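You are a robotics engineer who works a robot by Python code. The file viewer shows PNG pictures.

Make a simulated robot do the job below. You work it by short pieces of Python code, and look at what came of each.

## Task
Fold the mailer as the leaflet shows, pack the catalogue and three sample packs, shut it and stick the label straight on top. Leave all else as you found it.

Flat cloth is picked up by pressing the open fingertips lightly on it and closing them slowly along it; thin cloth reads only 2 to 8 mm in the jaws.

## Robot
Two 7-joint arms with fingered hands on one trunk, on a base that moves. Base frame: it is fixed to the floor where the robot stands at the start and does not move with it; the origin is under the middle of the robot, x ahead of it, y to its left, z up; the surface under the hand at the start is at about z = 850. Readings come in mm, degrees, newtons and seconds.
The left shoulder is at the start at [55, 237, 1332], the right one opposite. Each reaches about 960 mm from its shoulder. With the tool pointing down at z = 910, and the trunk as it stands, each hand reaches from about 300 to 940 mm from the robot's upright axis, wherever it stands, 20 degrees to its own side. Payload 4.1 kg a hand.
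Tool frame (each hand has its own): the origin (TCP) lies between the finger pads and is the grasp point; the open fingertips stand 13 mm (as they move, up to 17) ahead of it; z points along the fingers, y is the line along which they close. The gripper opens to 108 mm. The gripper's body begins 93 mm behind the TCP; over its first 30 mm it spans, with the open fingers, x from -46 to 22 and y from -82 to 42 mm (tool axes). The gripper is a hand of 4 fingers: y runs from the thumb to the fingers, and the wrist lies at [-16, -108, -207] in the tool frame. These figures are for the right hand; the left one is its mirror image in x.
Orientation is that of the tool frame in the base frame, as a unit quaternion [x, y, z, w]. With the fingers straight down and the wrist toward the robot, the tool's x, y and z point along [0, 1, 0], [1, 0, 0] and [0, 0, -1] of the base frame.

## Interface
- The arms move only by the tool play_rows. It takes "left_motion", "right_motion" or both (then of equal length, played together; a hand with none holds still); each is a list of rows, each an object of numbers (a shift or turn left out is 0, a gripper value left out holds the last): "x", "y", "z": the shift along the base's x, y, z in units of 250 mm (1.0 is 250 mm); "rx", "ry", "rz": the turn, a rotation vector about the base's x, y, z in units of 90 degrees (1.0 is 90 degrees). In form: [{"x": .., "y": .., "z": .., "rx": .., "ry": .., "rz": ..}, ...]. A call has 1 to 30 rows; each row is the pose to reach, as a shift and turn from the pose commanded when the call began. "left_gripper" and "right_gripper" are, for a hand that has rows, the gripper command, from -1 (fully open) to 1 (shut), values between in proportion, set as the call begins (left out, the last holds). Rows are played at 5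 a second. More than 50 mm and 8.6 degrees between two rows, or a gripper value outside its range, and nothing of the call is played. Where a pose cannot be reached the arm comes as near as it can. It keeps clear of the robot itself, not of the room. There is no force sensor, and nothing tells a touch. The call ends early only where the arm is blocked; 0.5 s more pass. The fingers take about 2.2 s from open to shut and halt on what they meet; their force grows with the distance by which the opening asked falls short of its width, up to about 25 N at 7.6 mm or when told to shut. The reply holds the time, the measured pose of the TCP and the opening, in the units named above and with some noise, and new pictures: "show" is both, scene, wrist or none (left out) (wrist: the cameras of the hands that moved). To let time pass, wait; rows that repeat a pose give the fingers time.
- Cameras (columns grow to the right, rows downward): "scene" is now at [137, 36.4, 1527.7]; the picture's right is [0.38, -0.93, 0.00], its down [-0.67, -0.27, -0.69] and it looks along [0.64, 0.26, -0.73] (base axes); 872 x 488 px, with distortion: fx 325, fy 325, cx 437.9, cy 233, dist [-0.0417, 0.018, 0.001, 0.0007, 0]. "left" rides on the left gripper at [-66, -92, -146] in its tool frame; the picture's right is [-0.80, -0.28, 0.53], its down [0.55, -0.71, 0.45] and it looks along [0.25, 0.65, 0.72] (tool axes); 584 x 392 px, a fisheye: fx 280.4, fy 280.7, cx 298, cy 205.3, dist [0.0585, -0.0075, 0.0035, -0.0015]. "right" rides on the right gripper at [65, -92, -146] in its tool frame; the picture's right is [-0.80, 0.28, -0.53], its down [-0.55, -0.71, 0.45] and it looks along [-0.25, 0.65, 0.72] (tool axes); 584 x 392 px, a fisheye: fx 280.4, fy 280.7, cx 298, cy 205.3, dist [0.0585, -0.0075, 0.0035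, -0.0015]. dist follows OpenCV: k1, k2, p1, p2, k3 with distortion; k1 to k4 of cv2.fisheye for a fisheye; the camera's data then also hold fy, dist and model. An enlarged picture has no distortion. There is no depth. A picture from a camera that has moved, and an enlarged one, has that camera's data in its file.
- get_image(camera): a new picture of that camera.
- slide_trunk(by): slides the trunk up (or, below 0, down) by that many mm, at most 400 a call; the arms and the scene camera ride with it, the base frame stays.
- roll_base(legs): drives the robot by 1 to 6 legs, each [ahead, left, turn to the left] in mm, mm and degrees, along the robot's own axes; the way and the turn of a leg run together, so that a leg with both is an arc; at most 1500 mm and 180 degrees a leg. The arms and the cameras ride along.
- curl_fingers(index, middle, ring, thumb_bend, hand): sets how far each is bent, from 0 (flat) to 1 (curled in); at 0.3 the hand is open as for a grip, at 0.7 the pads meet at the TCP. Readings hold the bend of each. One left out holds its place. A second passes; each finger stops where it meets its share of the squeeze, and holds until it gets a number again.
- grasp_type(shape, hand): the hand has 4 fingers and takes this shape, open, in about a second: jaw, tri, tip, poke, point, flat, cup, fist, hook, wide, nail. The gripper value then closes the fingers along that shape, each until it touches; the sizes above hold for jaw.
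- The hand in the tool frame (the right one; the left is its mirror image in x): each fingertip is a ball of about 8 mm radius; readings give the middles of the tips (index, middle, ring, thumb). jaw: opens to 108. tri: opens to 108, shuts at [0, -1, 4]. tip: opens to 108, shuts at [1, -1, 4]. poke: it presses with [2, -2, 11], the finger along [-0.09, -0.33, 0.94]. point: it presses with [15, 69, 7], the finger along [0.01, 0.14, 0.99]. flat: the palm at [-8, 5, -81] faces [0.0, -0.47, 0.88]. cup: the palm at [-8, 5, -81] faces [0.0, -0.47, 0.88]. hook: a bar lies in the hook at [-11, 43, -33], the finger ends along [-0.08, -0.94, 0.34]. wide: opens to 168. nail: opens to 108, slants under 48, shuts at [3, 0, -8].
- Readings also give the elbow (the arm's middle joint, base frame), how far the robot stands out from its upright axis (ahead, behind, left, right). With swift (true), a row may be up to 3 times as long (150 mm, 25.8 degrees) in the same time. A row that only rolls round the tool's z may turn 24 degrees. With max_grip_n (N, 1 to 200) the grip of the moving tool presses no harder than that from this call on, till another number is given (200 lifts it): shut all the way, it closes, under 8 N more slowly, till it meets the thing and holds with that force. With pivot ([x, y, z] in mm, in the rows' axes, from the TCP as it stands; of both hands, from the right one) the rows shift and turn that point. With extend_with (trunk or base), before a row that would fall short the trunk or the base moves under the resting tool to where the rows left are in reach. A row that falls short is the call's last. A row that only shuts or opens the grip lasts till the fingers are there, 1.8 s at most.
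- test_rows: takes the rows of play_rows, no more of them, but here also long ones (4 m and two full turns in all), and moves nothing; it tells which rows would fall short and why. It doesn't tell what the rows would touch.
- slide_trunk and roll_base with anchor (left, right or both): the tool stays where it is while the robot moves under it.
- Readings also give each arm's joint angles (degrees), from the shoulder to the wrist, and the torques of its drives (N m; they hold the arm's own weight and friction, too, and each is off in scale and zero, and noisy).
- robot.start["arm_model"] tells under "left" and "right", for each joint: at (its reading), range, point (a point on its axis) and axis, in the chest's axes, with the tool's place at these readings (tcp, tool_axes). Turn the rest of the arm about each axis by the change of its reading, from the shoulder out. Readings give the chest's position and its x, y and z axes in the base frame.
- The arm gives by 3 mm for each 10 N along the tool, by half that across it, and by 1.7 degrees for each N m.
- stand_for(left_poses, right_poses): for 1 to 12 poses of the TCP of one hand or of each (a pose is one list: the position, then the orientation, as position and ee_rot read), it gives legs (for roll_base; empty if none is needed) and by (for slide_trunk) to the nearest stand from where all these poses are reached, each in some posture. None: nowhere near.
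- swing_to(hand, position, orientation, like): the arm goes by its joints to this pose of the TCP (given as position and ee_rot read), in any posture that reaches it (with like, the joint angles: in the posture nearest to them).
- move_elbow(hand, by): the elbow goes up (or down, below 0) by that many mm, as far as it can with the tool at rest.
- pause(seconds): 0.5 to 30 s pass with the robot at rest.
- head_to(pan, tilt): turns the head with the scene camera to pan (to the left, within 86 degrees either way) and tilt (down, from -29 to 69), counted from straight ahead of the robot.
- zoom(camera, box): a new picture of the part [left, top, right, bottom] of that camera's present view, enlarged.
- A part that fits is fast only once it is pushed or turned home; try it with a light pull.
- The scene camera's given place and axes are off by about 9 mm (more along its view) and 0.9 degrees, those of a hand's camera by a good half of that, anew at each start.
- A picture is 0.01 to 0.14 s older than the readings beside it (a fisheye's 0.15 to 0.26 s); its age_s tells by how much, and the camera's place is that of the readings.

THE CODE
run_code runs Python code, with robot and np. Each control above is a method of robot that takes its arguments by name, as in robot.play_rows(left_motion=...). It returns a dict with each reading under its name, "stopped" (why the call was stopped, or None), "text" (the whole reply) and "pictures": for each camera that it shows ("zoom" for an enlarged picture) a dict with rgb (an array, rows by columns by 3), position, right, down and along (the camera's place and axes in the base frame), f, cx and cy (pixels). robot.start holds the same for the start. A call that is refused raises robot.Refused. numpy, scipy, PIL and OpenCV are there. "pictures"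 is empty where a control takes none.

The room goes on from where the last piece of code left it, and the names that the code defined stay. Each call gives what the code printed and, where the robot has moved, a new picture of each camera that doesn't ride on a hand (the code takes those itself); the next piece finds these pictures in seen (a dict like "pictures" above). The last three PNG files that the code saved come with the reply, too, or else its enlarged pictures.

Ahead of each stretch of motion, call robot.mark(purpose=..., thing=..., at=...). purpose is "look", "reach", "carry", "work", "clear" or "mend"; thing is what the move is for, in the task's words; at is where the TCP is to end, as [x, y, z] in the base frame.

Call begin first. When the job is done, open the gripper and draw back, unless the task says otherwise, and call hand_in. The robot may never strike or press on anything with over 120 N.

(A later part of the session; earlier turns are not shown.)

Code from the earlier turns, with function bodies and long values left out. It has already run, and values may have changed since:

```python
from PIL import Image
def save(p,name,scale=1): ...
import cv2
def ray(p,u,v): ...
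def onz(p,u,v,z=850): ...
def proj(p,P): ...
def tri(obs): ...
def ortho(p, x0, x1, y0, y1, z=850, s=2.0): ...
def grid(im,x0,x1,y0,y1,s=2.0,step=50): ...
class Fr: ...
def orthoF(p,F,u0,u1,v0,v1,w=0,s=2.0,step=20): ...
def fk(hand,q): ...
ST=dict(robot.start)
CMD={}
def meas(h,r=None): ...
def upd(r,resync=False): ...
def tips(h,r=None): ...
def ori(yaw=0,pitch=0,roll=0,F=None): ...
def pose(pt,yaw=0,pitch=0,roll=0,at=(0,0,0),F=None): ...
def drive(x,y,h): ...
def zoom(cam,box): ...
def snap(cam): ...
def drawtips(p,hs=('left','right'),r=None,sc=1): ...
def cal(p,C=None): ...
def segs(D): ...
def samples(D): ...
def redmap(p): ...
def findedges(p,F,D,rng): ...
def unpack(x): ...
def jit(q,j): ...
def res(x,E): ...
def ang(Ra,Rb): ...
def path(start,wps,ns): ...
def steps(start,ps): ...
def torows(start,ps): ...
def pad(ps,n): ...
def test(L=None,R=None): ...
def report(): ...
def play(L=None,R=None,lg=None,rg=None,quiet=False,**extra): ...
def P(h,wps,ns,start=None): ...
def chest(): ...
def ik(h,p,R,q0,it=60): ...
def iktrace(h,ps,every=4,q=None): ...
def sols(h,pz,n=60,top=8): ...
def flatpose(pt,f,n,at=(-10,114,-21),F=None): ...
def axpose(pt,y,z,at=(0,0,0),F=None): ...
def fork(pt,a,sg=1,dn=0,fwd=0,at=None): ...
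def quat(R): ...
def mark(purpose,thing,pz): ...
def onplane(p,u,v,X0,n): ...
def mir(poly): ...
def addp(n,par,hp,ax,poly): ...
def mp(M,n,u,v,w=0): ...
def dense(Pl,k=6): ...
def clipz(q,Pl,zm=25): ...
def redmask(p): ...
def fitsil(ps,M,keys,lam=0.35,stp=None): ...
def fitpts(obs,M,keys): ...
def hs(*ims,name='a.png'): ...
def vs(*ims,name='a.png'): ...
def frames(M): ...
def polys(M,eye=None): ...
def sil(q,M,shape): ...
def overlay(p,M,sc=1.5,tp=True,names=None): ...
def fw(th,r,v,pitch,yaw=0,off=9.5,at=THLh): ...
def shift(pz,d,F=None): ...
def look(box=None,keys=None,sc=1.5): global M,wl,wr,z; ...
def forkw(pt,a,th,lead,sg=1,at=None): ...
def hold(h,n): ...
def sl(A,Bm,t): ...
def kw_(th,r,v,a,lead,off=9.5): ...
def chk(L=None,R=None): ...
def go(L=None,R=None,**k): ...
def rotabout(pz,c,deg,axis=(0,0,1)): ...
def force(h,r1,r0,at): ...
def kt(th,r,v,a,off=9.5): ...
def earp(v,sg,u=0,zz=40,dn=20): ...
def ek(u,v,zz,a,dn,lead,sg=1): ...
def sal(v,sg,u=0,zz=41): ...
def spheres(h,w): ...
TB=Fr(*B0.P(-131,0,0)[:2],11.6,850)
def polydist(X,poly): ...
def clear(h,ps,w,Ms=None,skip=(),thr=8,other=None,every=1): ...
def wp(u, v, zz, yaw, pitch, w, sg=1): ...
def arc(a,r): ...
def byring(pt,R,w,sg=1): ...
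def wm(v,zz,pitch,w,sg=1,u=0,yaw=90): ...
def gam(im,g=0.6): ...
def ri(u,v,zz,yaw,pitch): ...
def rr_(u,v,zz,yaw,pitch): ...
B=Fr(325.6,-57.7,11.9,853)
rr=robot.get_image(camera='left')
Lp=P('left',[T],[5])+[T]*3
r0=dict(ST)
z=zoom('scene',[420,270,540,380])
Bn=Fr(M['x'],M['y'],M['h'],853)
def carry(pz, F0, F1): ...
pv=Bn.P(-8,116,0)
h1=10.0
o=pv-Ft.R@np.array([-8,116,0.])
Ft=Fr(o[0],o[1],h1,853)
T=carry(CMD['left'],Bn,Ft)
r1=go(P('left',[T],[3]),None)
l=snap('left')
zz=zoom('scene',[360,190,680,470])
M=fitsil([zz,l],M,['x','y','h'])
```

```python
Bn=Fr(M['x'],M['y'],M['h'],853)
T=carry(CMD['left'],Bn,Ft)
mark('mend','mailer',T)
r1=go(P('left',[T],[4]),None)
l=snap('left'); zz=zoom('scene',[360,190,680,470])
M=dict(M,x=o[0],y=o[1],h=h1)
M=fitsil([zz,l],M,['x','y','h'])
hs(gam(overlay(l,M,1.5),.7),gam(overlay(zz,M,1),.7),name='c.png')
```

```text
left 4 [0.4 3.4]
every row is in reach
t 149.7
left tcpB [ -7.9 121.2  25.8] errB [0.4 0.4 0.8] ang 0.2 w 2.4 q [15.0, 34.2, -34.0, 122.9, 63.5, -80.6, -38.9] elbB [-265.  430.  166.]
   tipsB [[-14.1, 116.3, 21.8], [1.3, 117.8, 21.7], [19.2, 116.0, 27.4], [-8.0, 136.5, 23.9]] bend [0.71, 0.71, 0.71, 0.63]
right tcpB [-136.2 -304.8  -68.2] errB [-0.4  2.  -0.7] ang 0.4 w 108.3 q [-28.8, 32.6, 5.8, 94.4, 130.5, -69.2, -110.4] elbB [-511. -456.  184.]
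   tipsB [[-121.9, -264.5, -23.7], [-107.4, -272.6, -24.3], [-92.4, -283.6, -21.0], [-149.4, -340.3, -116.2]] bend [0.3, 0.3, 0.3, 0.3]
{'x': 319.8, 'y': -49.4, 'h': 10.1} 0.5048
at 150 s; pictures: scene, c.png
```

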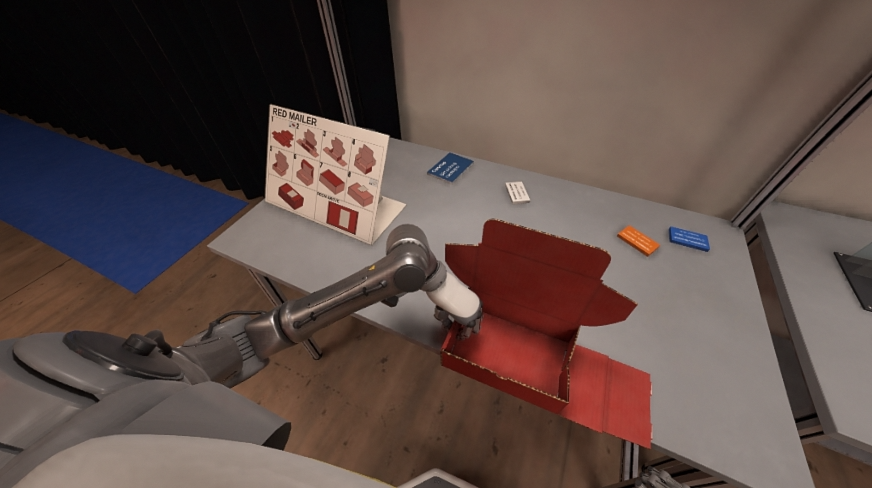

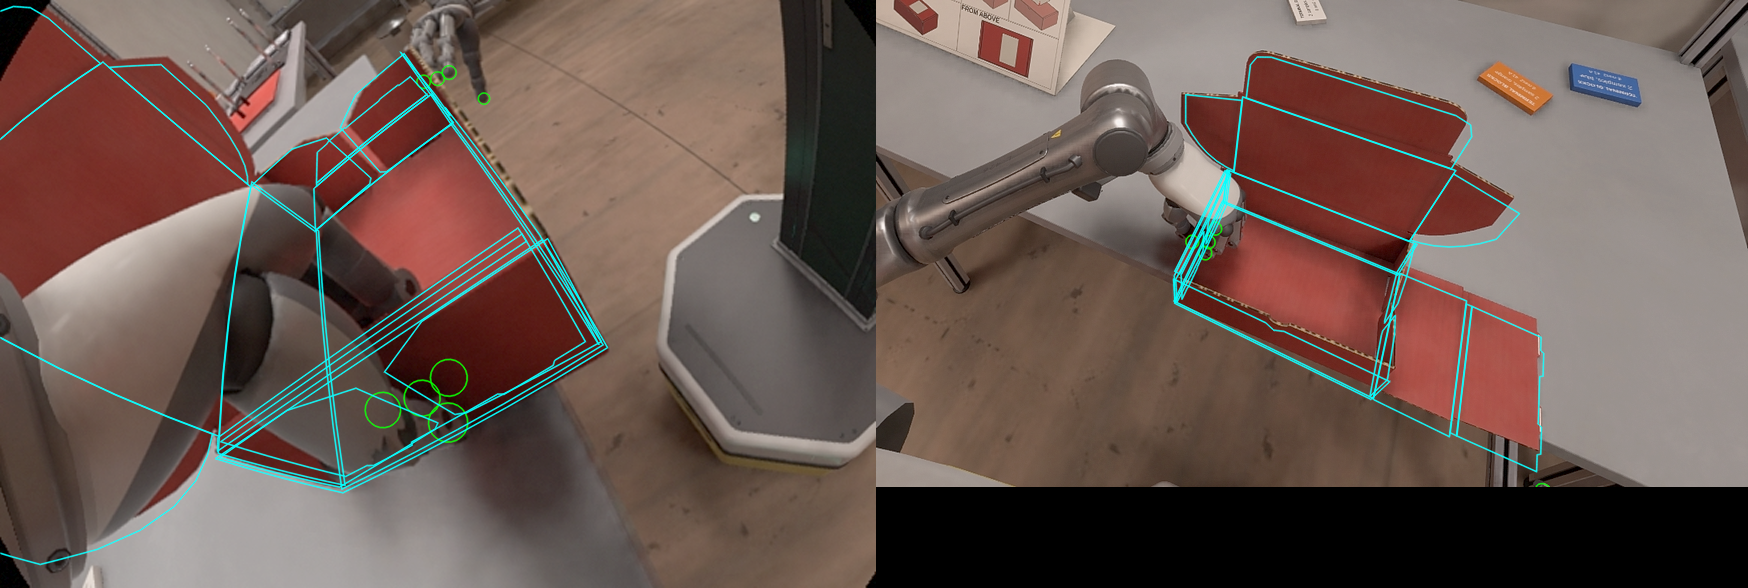

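```python
l=snap('left'); zz=zoom('scene',[360,190,680,470]); print(l.get('age_s'),zz.get('age_s'))
M=fitsil([zz],M,['x','y','h'])
Bn=Fr(M['x'],M['y'],M['h'],853)
print('corners in TB',TB.inv(Bn.P(-70.7,-278.8,0)),TB.inv(Bn.P(-76.5,119,0)))
hs(gam(overlay(l,M,1.5),.7),gam(overlay(zz,M,1),.7),name='c.png')
```

```text
0.174 0.021
{'x': 326.4, 'y': -45.3, 'h': 12.6} 0.0545
corners in TB [ -13.30709952 -282.82625571    3.        ] [-25.86585517 114.817753     3.        ]
at 150 s; pictures: c.png
```

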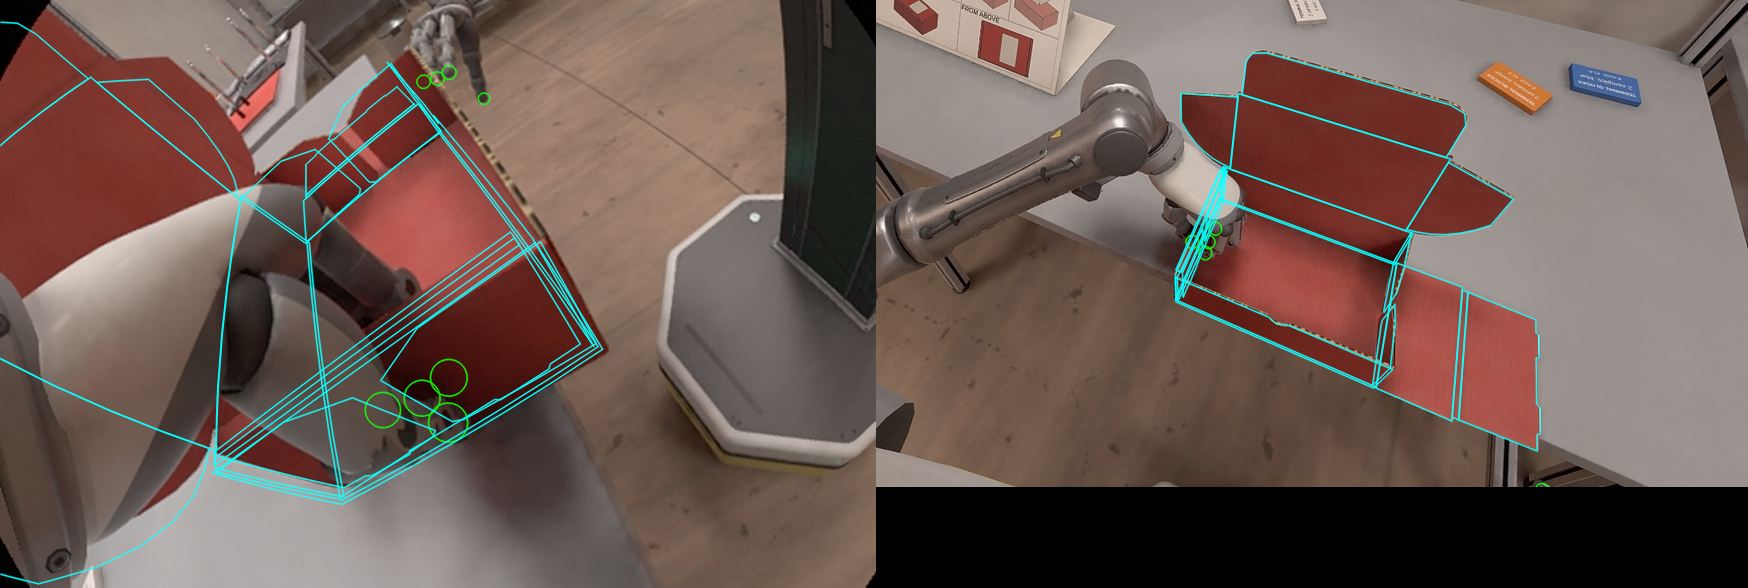

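```python
B=Fr(M['x'],M['y'],M['h'],853)
print(B.inv(CMD['left'][0]))
Lp=P('left',[pose((-9,113,34),-91,1),pose((-8,104,92),-87,0),pose((-4,52,108),-80,0)],[2,3,3])
clear('left',Lp,[10,20,30,40,50,60,70,80])
mark('clear','mailer: left side wall',Lp[-1])
r1=go(Lp,None,lg=-0.286)
l=snap('left'); zz=zoom('scene',[360,190,680,470]); z=zoom('scene',[420,270,540,380])
M=fitsil([zz],M,['x','y','h'])
Image.fromarray(gam(z['rgb'],.6)).resize((1308,732)).save('b.png')
hs(gam(cv2.resize(l['rgb'],None,fx=1.5,fy=1.5,interpolation=cv2.INTER_CUBIC),.7),gam(overlay(zz,M,1),.7),name='c.png')
```

```text
[-10.29684438 108.98479684  25.        ]
   left eFL 0:thT+0 1:thT+7
   left eKL 0:thT+8
   left oL 0:thT-5 1:thT+2 2:thT+6 3:thT+8
   left iL 0:thT+2
left 8 [24.7  2.8]
every row is in reach
t 151.8
left tcpB [ -3.8  50.6 108.7] errB [ 0.2 -1.4  0.7] ang 0.2 w 95.3 q [21.2, 28.4, -36.0, 132.0, 54.1, -87.7, -14.2] elbB [-219.  383.  161.]
   tipsB [[-2.9, -4.4, 104.7], [15.5, -1.3, 105.3], [32.8, 1.7, 108.9], [-6.9, 107.6, 106.7]] bend [0.36, 0.36, 0.36, 0.34]
right tcpB [-143.2 -315.3  -68.3] errB [-0.4  1.7 -0.8] ang 0.4 w 108.3 q [-28.8, 32.6, 5.9, 94.4, 130.5, -69.2, -110.4] elbB [-520. -462.  184.]
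   tipsB [[-128.2, -275.2, -23.9], [-113.8, -283.6, -24.5], [-99.0, -294.7, -21.2], [-157.0, -350.7, -116.2]] bend [0.3, 0.3, 0.3, 0.3]
{'x': 325.3, 'y': -48.6, 'h': 19.3} 0.1083
at 152 s; pictures: scene, b.png, c.png
```

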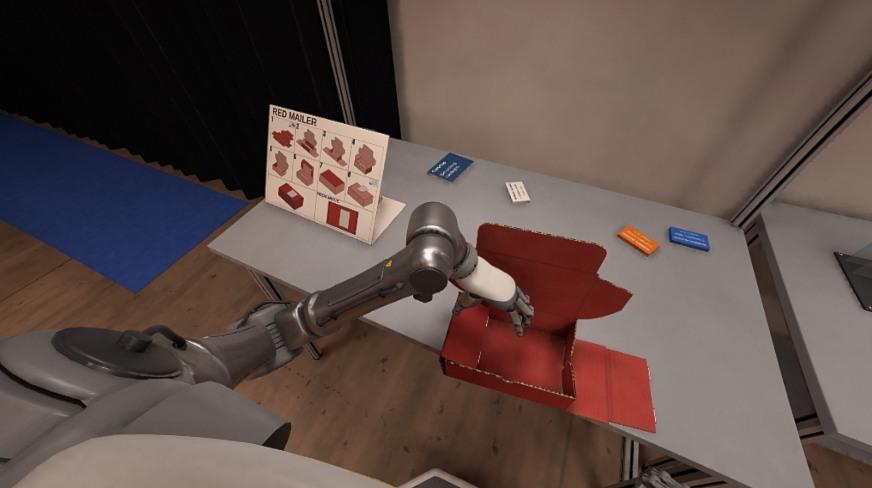

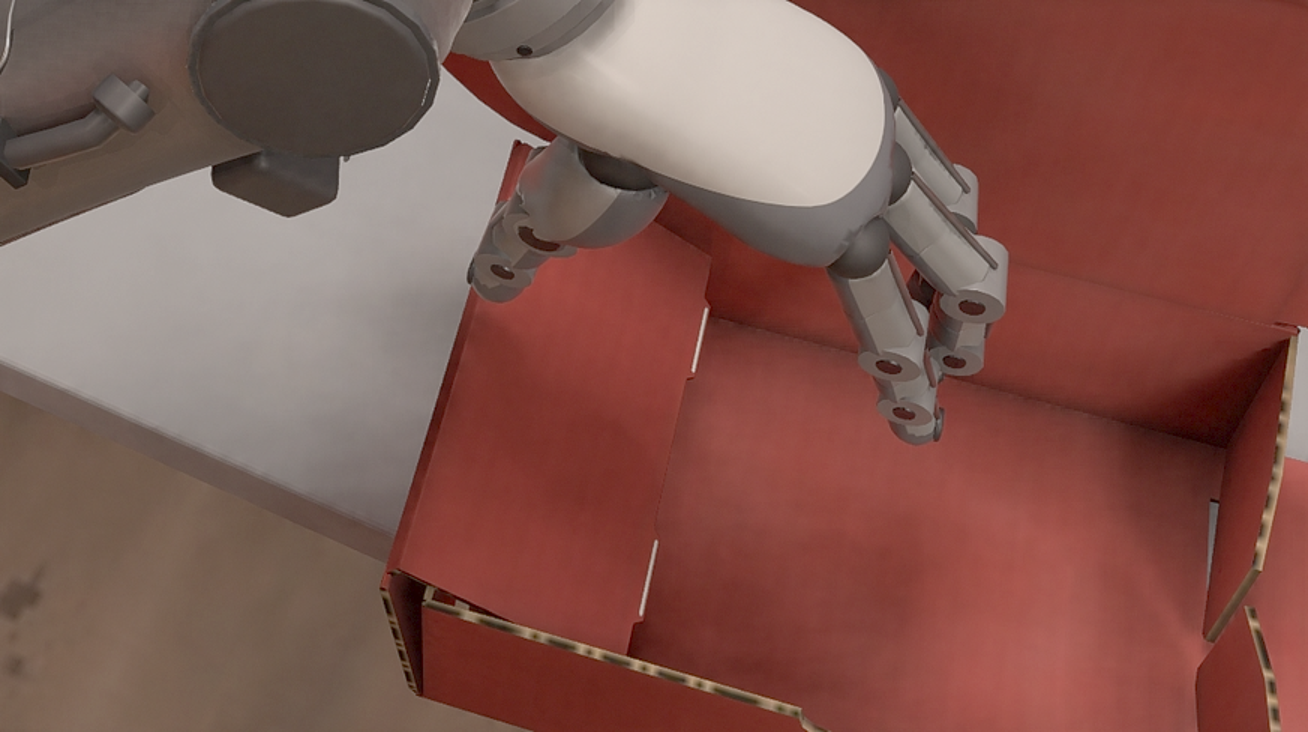

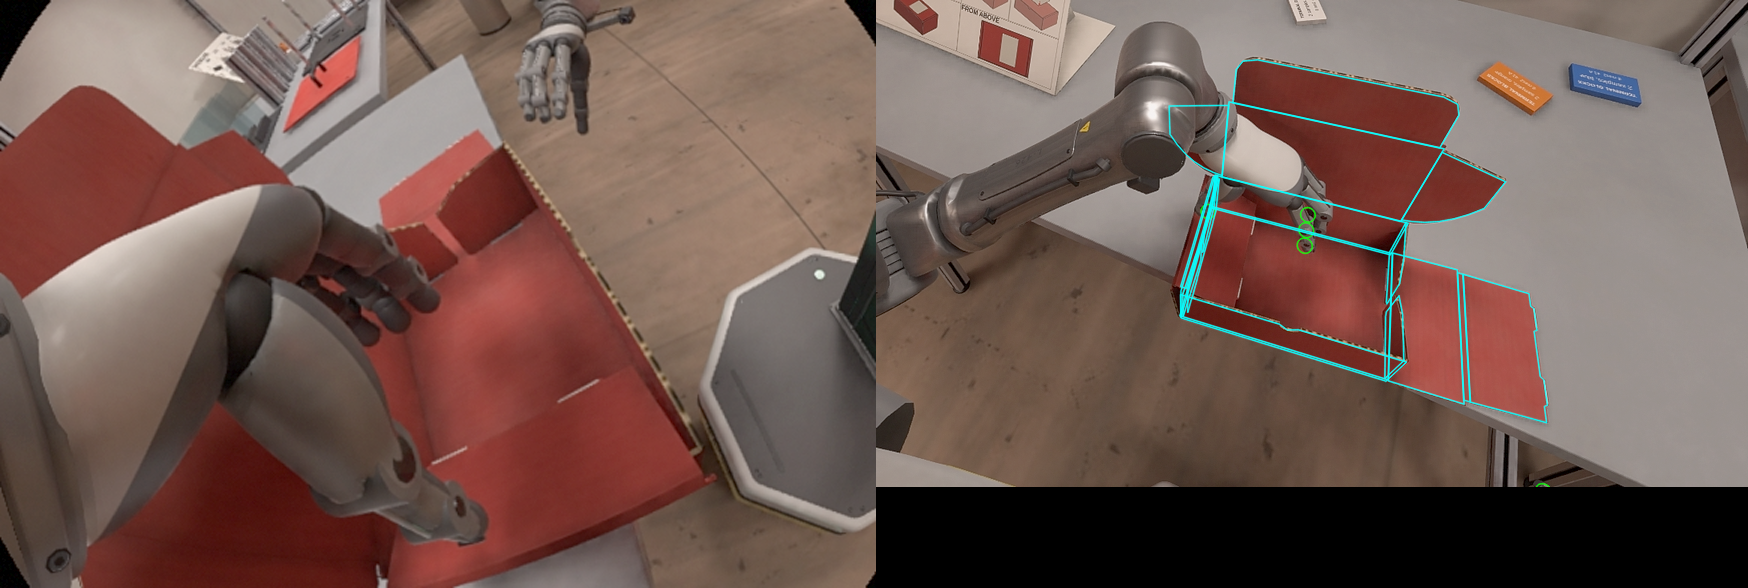

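```python
p=snap('scene'); q=cal(p)
def box_at(q,X,w=72,asp=488/872):
    c=proj(q,np.atleast_2d(X))[0]; return [c[0]-w/2,c[1]-w*asp/2,c[0]+w/2,c[1]+w*asp/2]
a=zoom('scene',box_at(q,mp(M,'iR',0,-275),110)); b=zoom('scene',[262,135,362,215]); 
c=zoom('left',[260,240,420,340])
Image.fromarray(gam(a['rgb'],.8)).resize((1308,732),Image.LANCZOS).save('a.png')
Image.fromarray(b['rgb']).resize((int(b['rgb'].shape[1]*1.6),int(b['rgb'].shape[0]*1.6)),Image.LANCZOS).save('b.png')
Image.fromarray(gam(c['rgb'],.8)).resize((c['rgb'].shape[1]*2,c['rgb'].shape[0]*2),Image.LANCZOS).save('c.png')
```

```text
at 152 s; pictures: a.png, b.png, c.png
```

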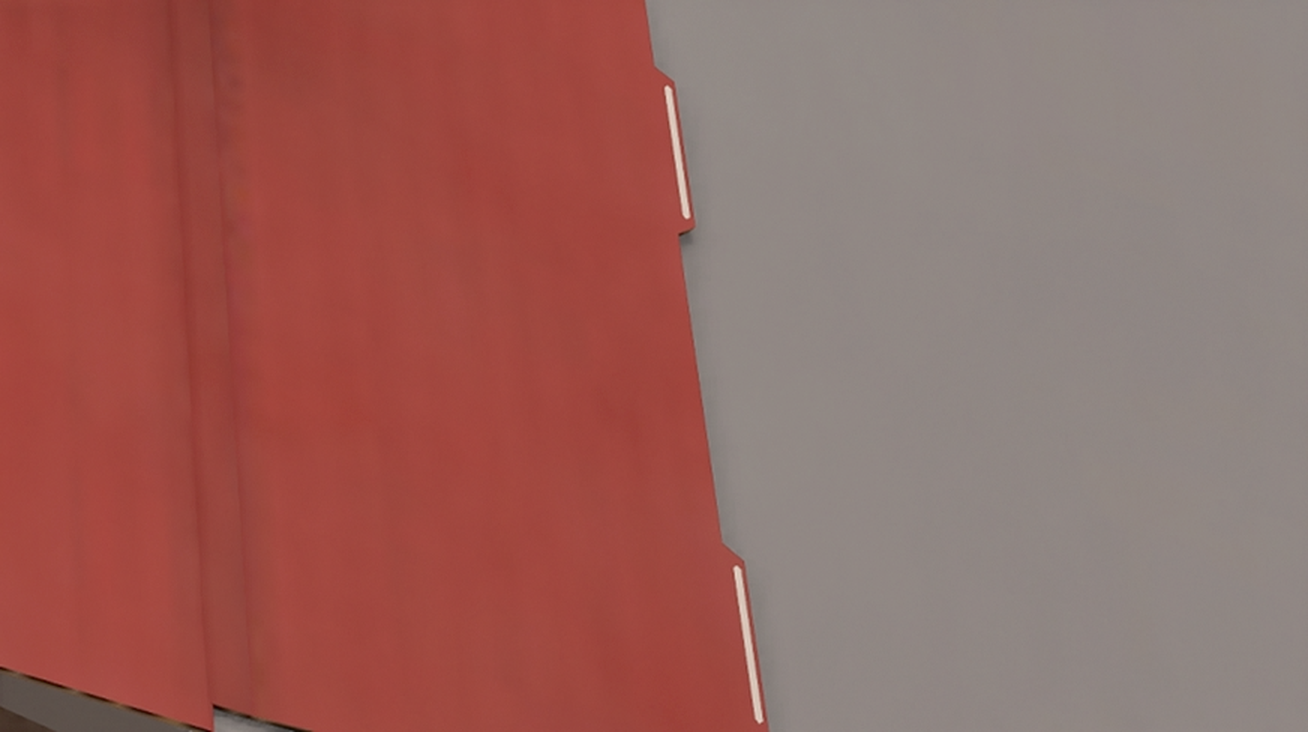

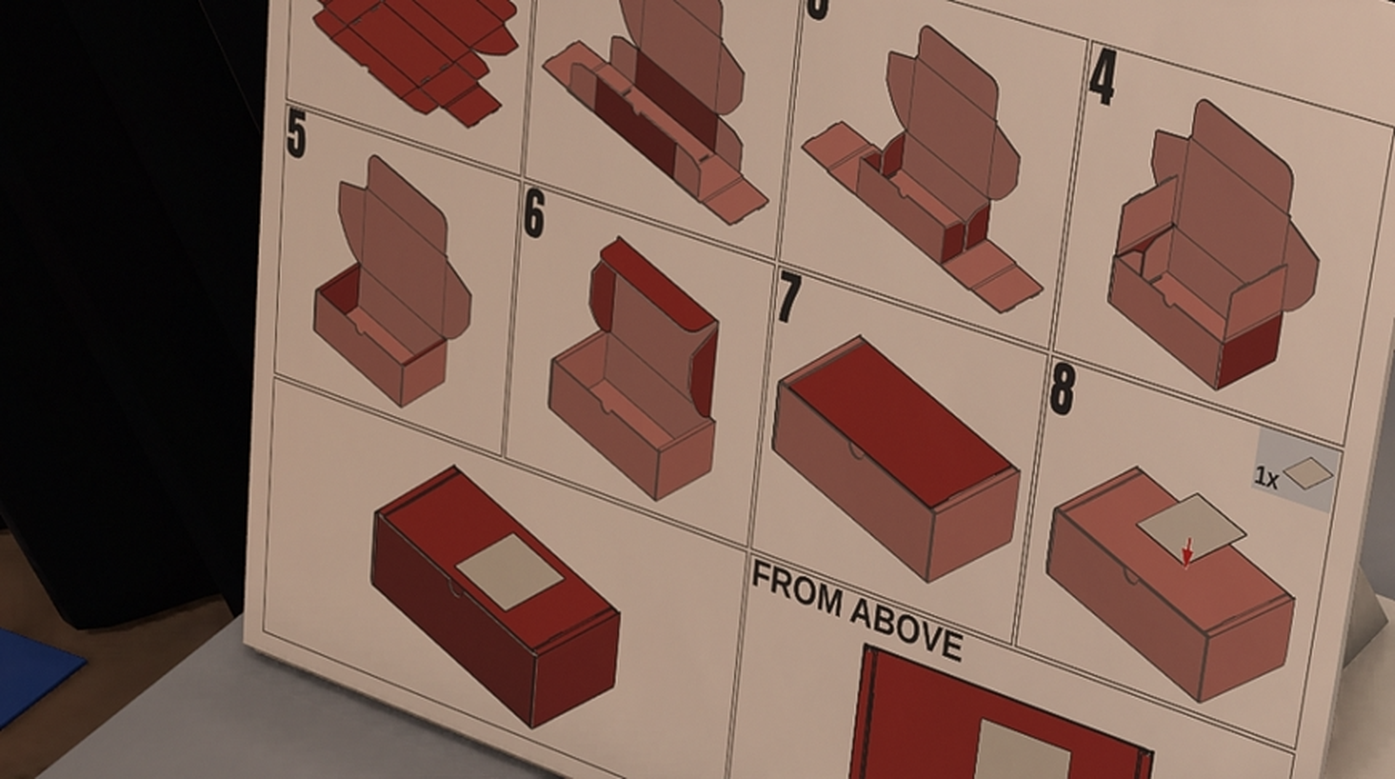

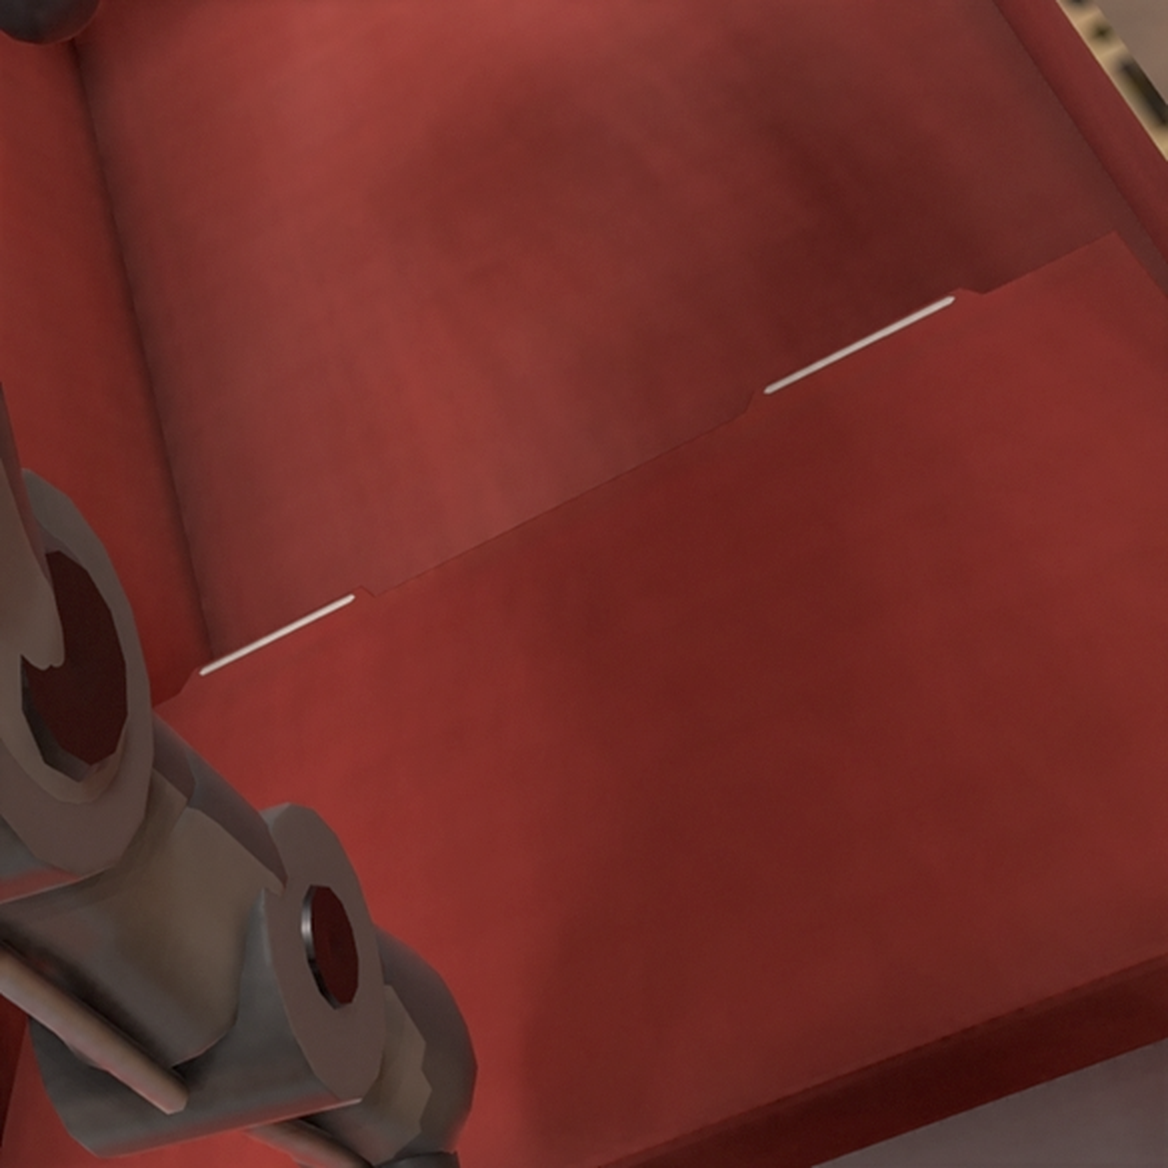

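```python
zz=zoom('scene',[360,190,680,470]); z=zoom('scene',[420,270,540,380]); l=snap('left')
M=dict(M,oL=78,sL=70,iL=70,h=17,x=332,y=-47)
M=fitsil([zz],M,['x','y','h','oL'])
Image.fromarray(gam(overlay(z,M,1.5),.6)).save('a.png')
hs(gam(overlay(l,M,1.5),.7),gam(overlay(zz,M,1),.7),name='c.png')
```

```text
{'x': 325.2, 'y': -49.8, 'h': 19.6, 'oL': 82.6} 0.1005
at 152 s; pictures: a.png, c.png
```

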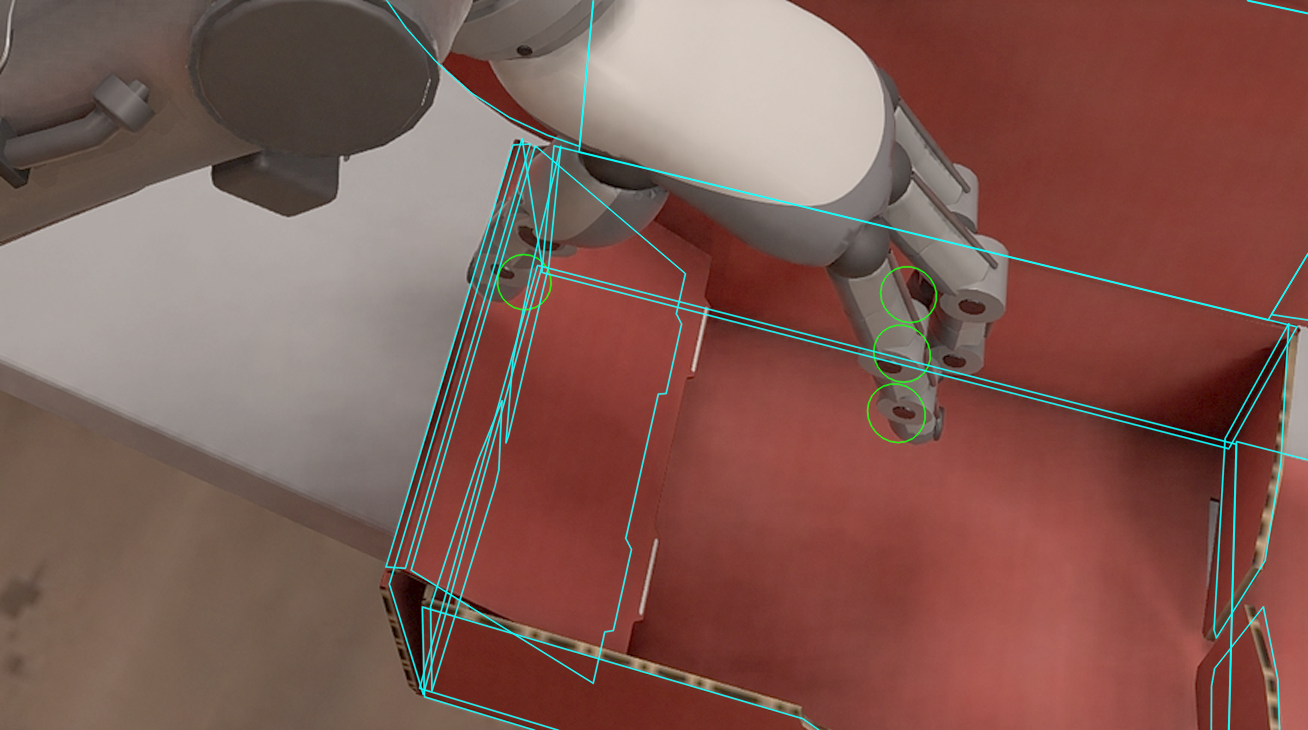

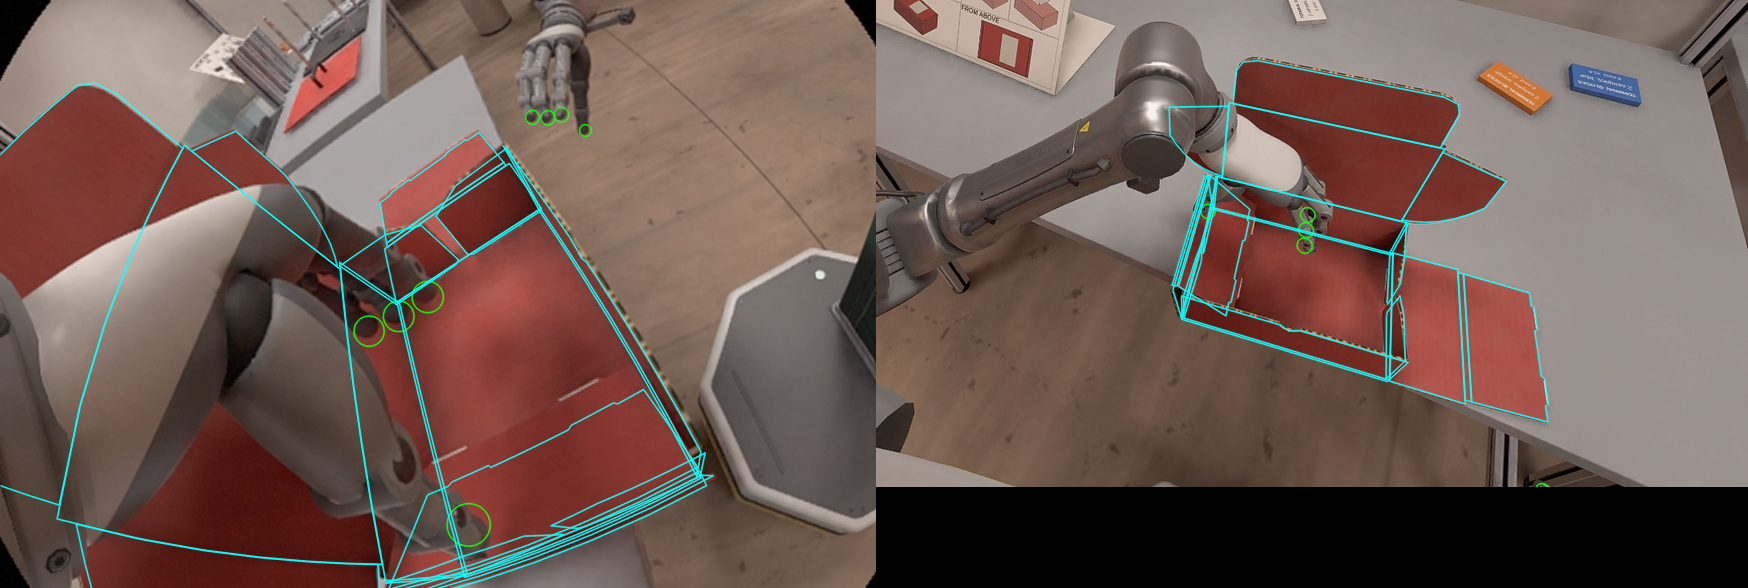

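```python
obs=[(z,1.5,'iL',(-28.5,280.3,-3),(655,541)),(z,1.5,'iL',(-51.5,280.3,-3),(641,613)),(z,1.5,'iL',(51.5,280.3,-3),(706,309)),(z,1.5,'iL',(28.5,280.3,-3),(693,371)),
(z,1.5,'oL',(-77.5,197.5,-1.5),(385,586)),(l,1.5,'iL',(-51.5,280.3,-3),(598,380)),(l,1.5,'iL',(-28.5,280.3,-3),(558,402)),(l,1.5,'iL',(28.5,280.3,-3),(467,448))]
M3=fitpts(obs,M,['oL','sL','iL'])
q=cal(z)
a=zoom('scene',box_at(cal(p),mp(M3,'sL',-73,200),60)); c=zoom('left',[430,270,510,350])
hs(gam(a['rgb'],.7),gam(overlay(a,M3,1,tp=False),.7),name='a.png')
hs(gam(cv2.resize(c['rgb'],None,fx=1.5,fy=1.5),.7),gam(overlay(c,M3,1.5,tp=False),.7),name='c.png')
```

```text
{'oL': 82.9, 'sL': 50.9, 'iL': 76.1} [ 1.3 -1.1  0.7 -0.8  0.7 -0.2  0.6 -0.1  0.2 -1.  -0.3  1.4  0.4  0.9
  0.8  0.6]
at 152 s; pictures: a.png, c.png
```

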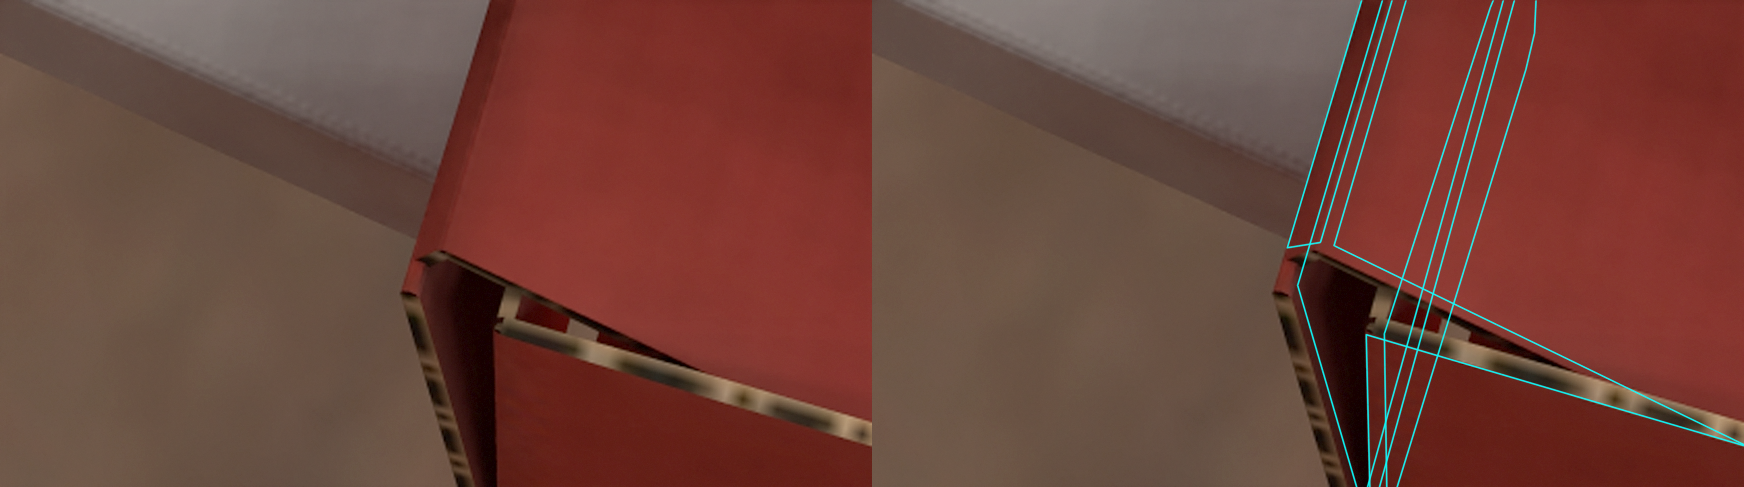

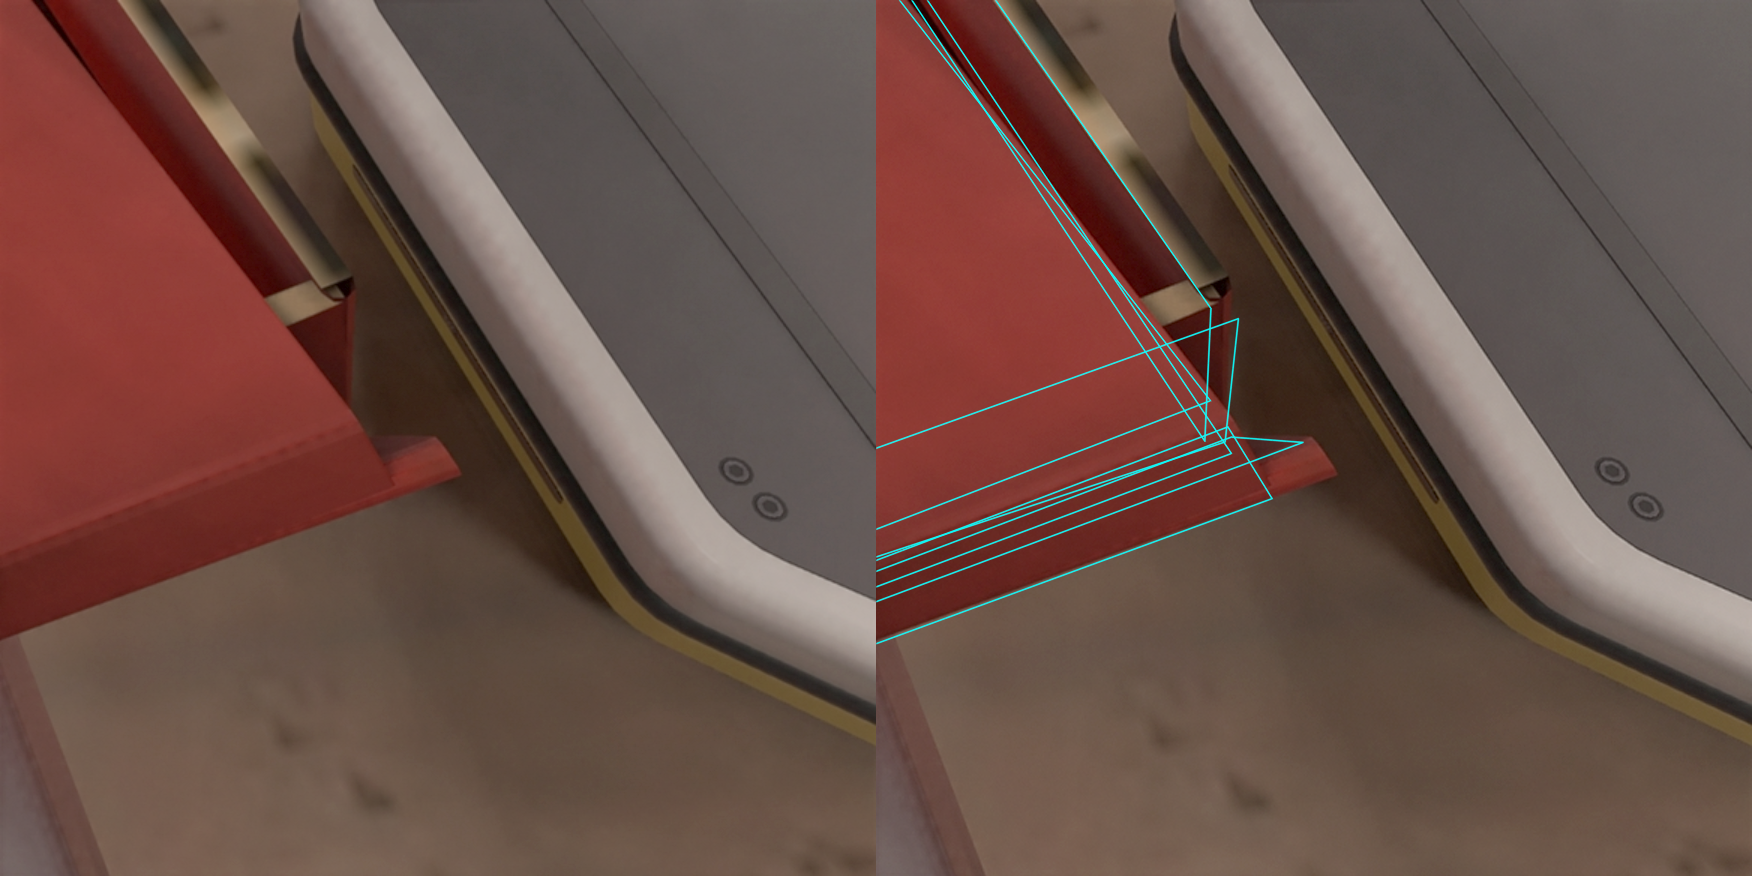

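```python
M=M3; B=Fr(M['x'],M['y'],M['h'],853)
mark('mend','mailer: left inner side panel, tabs into slots',pose((-6,116,32),-90,1))
r=upd(robot.grasp_type(shape='tri',hand='left')); report(); print(ST['left_fingertips'])
Lp=P('left',[wm(64,100,6,60,u=4),wm(66,68,5,60,u=4),wm(60,42,2,60,u=4)],[4,2,2])
clear('left',Lp,[100,90,80,70,62,60,60,60],skip=('iL',))
r1=go(Lp,None,lg=1-2*60/108)
print(ST['left_fingertips'])
z=zoom('scene',[420,270,540,380]); l=snap('left')
Image.fromarray(gam(overlay(z,dict(M,oL=86,sL=57,iL=82),1.5),.6)).save('a.png')
```

```text
left tcpB [  5.1  54.9 108.6] errB [ 0.  -1.   0.6] ang 0.1 w 105.5 q [21.2, 28.4, -35.9, 132.0, 54.2, -87.6, -14.4] elbB [-168.  412.  163.]
   tipsB [[-1.1, -6.5, 104.7], [18.0, -6.4, 103.6], [32.0, 63.6, 164.0], [9.7, 117.2, 106.7]] bend [0.3, 0.3, 0.93, 0.31]
right tcpB [-178.  -291.5  -68.3] errB [-0.1  1.8 -0.8] ang 0.4 w 108.3 q [-28.8, 32.6, 5.9, 94.4, 130.5, -69.2, -110.4] elbB [-570. -391.  184.]
   tipsB [[-158.2, -253.6, -23.9], [-145.0, -263.6, -24.5], [-131.7, -276.5, -21.2], [-196.1, -325.0, -116.2]] bend [0.3, 0.3, 0.3, 0.3]
[[-9.2, 61.0, 4.0], [9.8, 61.9, 5.1], [27.3, -7.2, -55.4], [7.8, -62.0, 1.8]]
   left oL 4:thT+5 5:thT+5 6:thI+2 7:thI+0
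   left sL 4:thT+5 5:thI+7 6:thI+4 7:thI+7
left 8 [18.1  2. ]
every row is in reach
t 155.1
left tcpB [-5.2 97.2 45. ] errB [ 0.8 -0.9  0.3] ang 0.5 w 59.6 q [12.1, 32.3, -33.9, 128.5, 56.2, -79.7, -28.3] elbB [-224.  449.  152.]
   tipsB [[-12.9, 58.9, 42.7], [4.4, 59.7, 43.2], [21.1, 107.7, 103.5], [-1.6, 135.0, 40.5]] bend [0.48, 0.48, 0.95, 0.48]
right tcpB [-177.9 -291.3  -68.3] errB [-0.1  2.  -0.8] ang 0.4 w 108.3 q [-28.7, 32.6, 5.8, 94.3, 130.5, -69.2, -110.4] elbB [-564. -391.  184.]
   tipsB [[-158.1, -253.4, -23.9], [-144.9, -263.4, -24.5], [-131.6, -276.3, -21.2], [-196.0, -324.8, -116.2]] bend [0.3, 0.3, 0.3, 0.3]
[[-7.8, 38.2, 3.8], [9.5, 37.5, 3.4], [26.8, -8.0, -58.7], [3.7, -37.9, 3.0]]
at 155 s; pictures: scene, a.png
```

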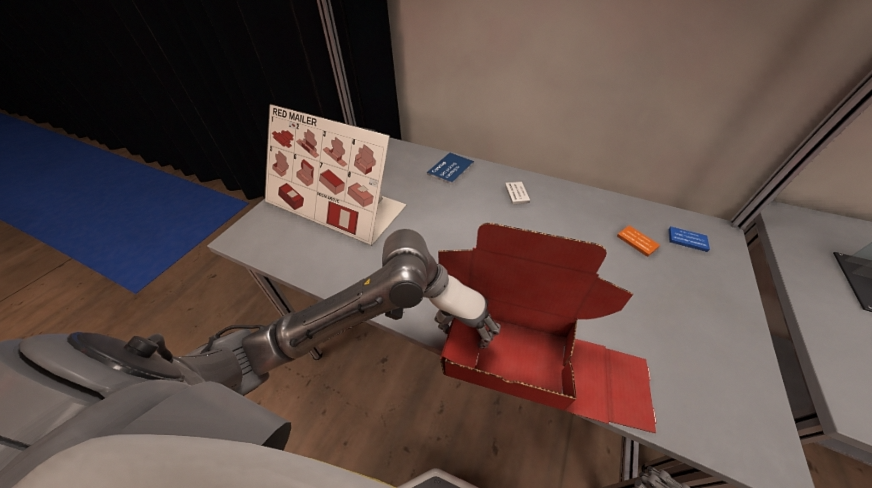

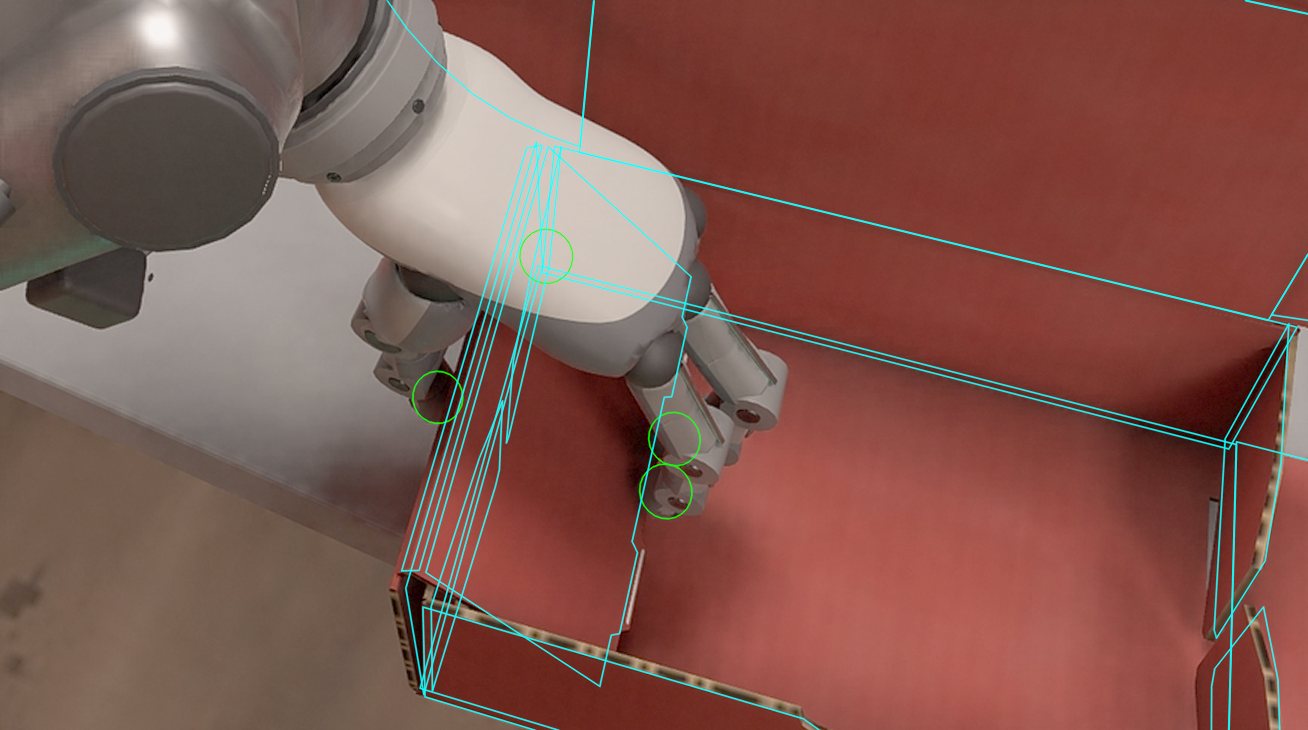

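```python
c=zoom('left',[170,130,370,330])
hs(gam(cv2.resize(c['rgb'],None,fx=1.4,fy=1.4),.6),gam(drawtips(cal(c),hs=('left',),sc=1.4),.6),name='c.png')
print(B.inv(cal(snap('right'))['position']))
c2=zoom('right',[290,50,390,150])
Image.fromarray(gam(drawtips(cal(c2),hs=('left',),sc=1.6),.7)).save('b.png')
```

```text
[-333.70783526 -379.72299185  -41.33796763]
at 155 s; pictures: c.png, b.png
```

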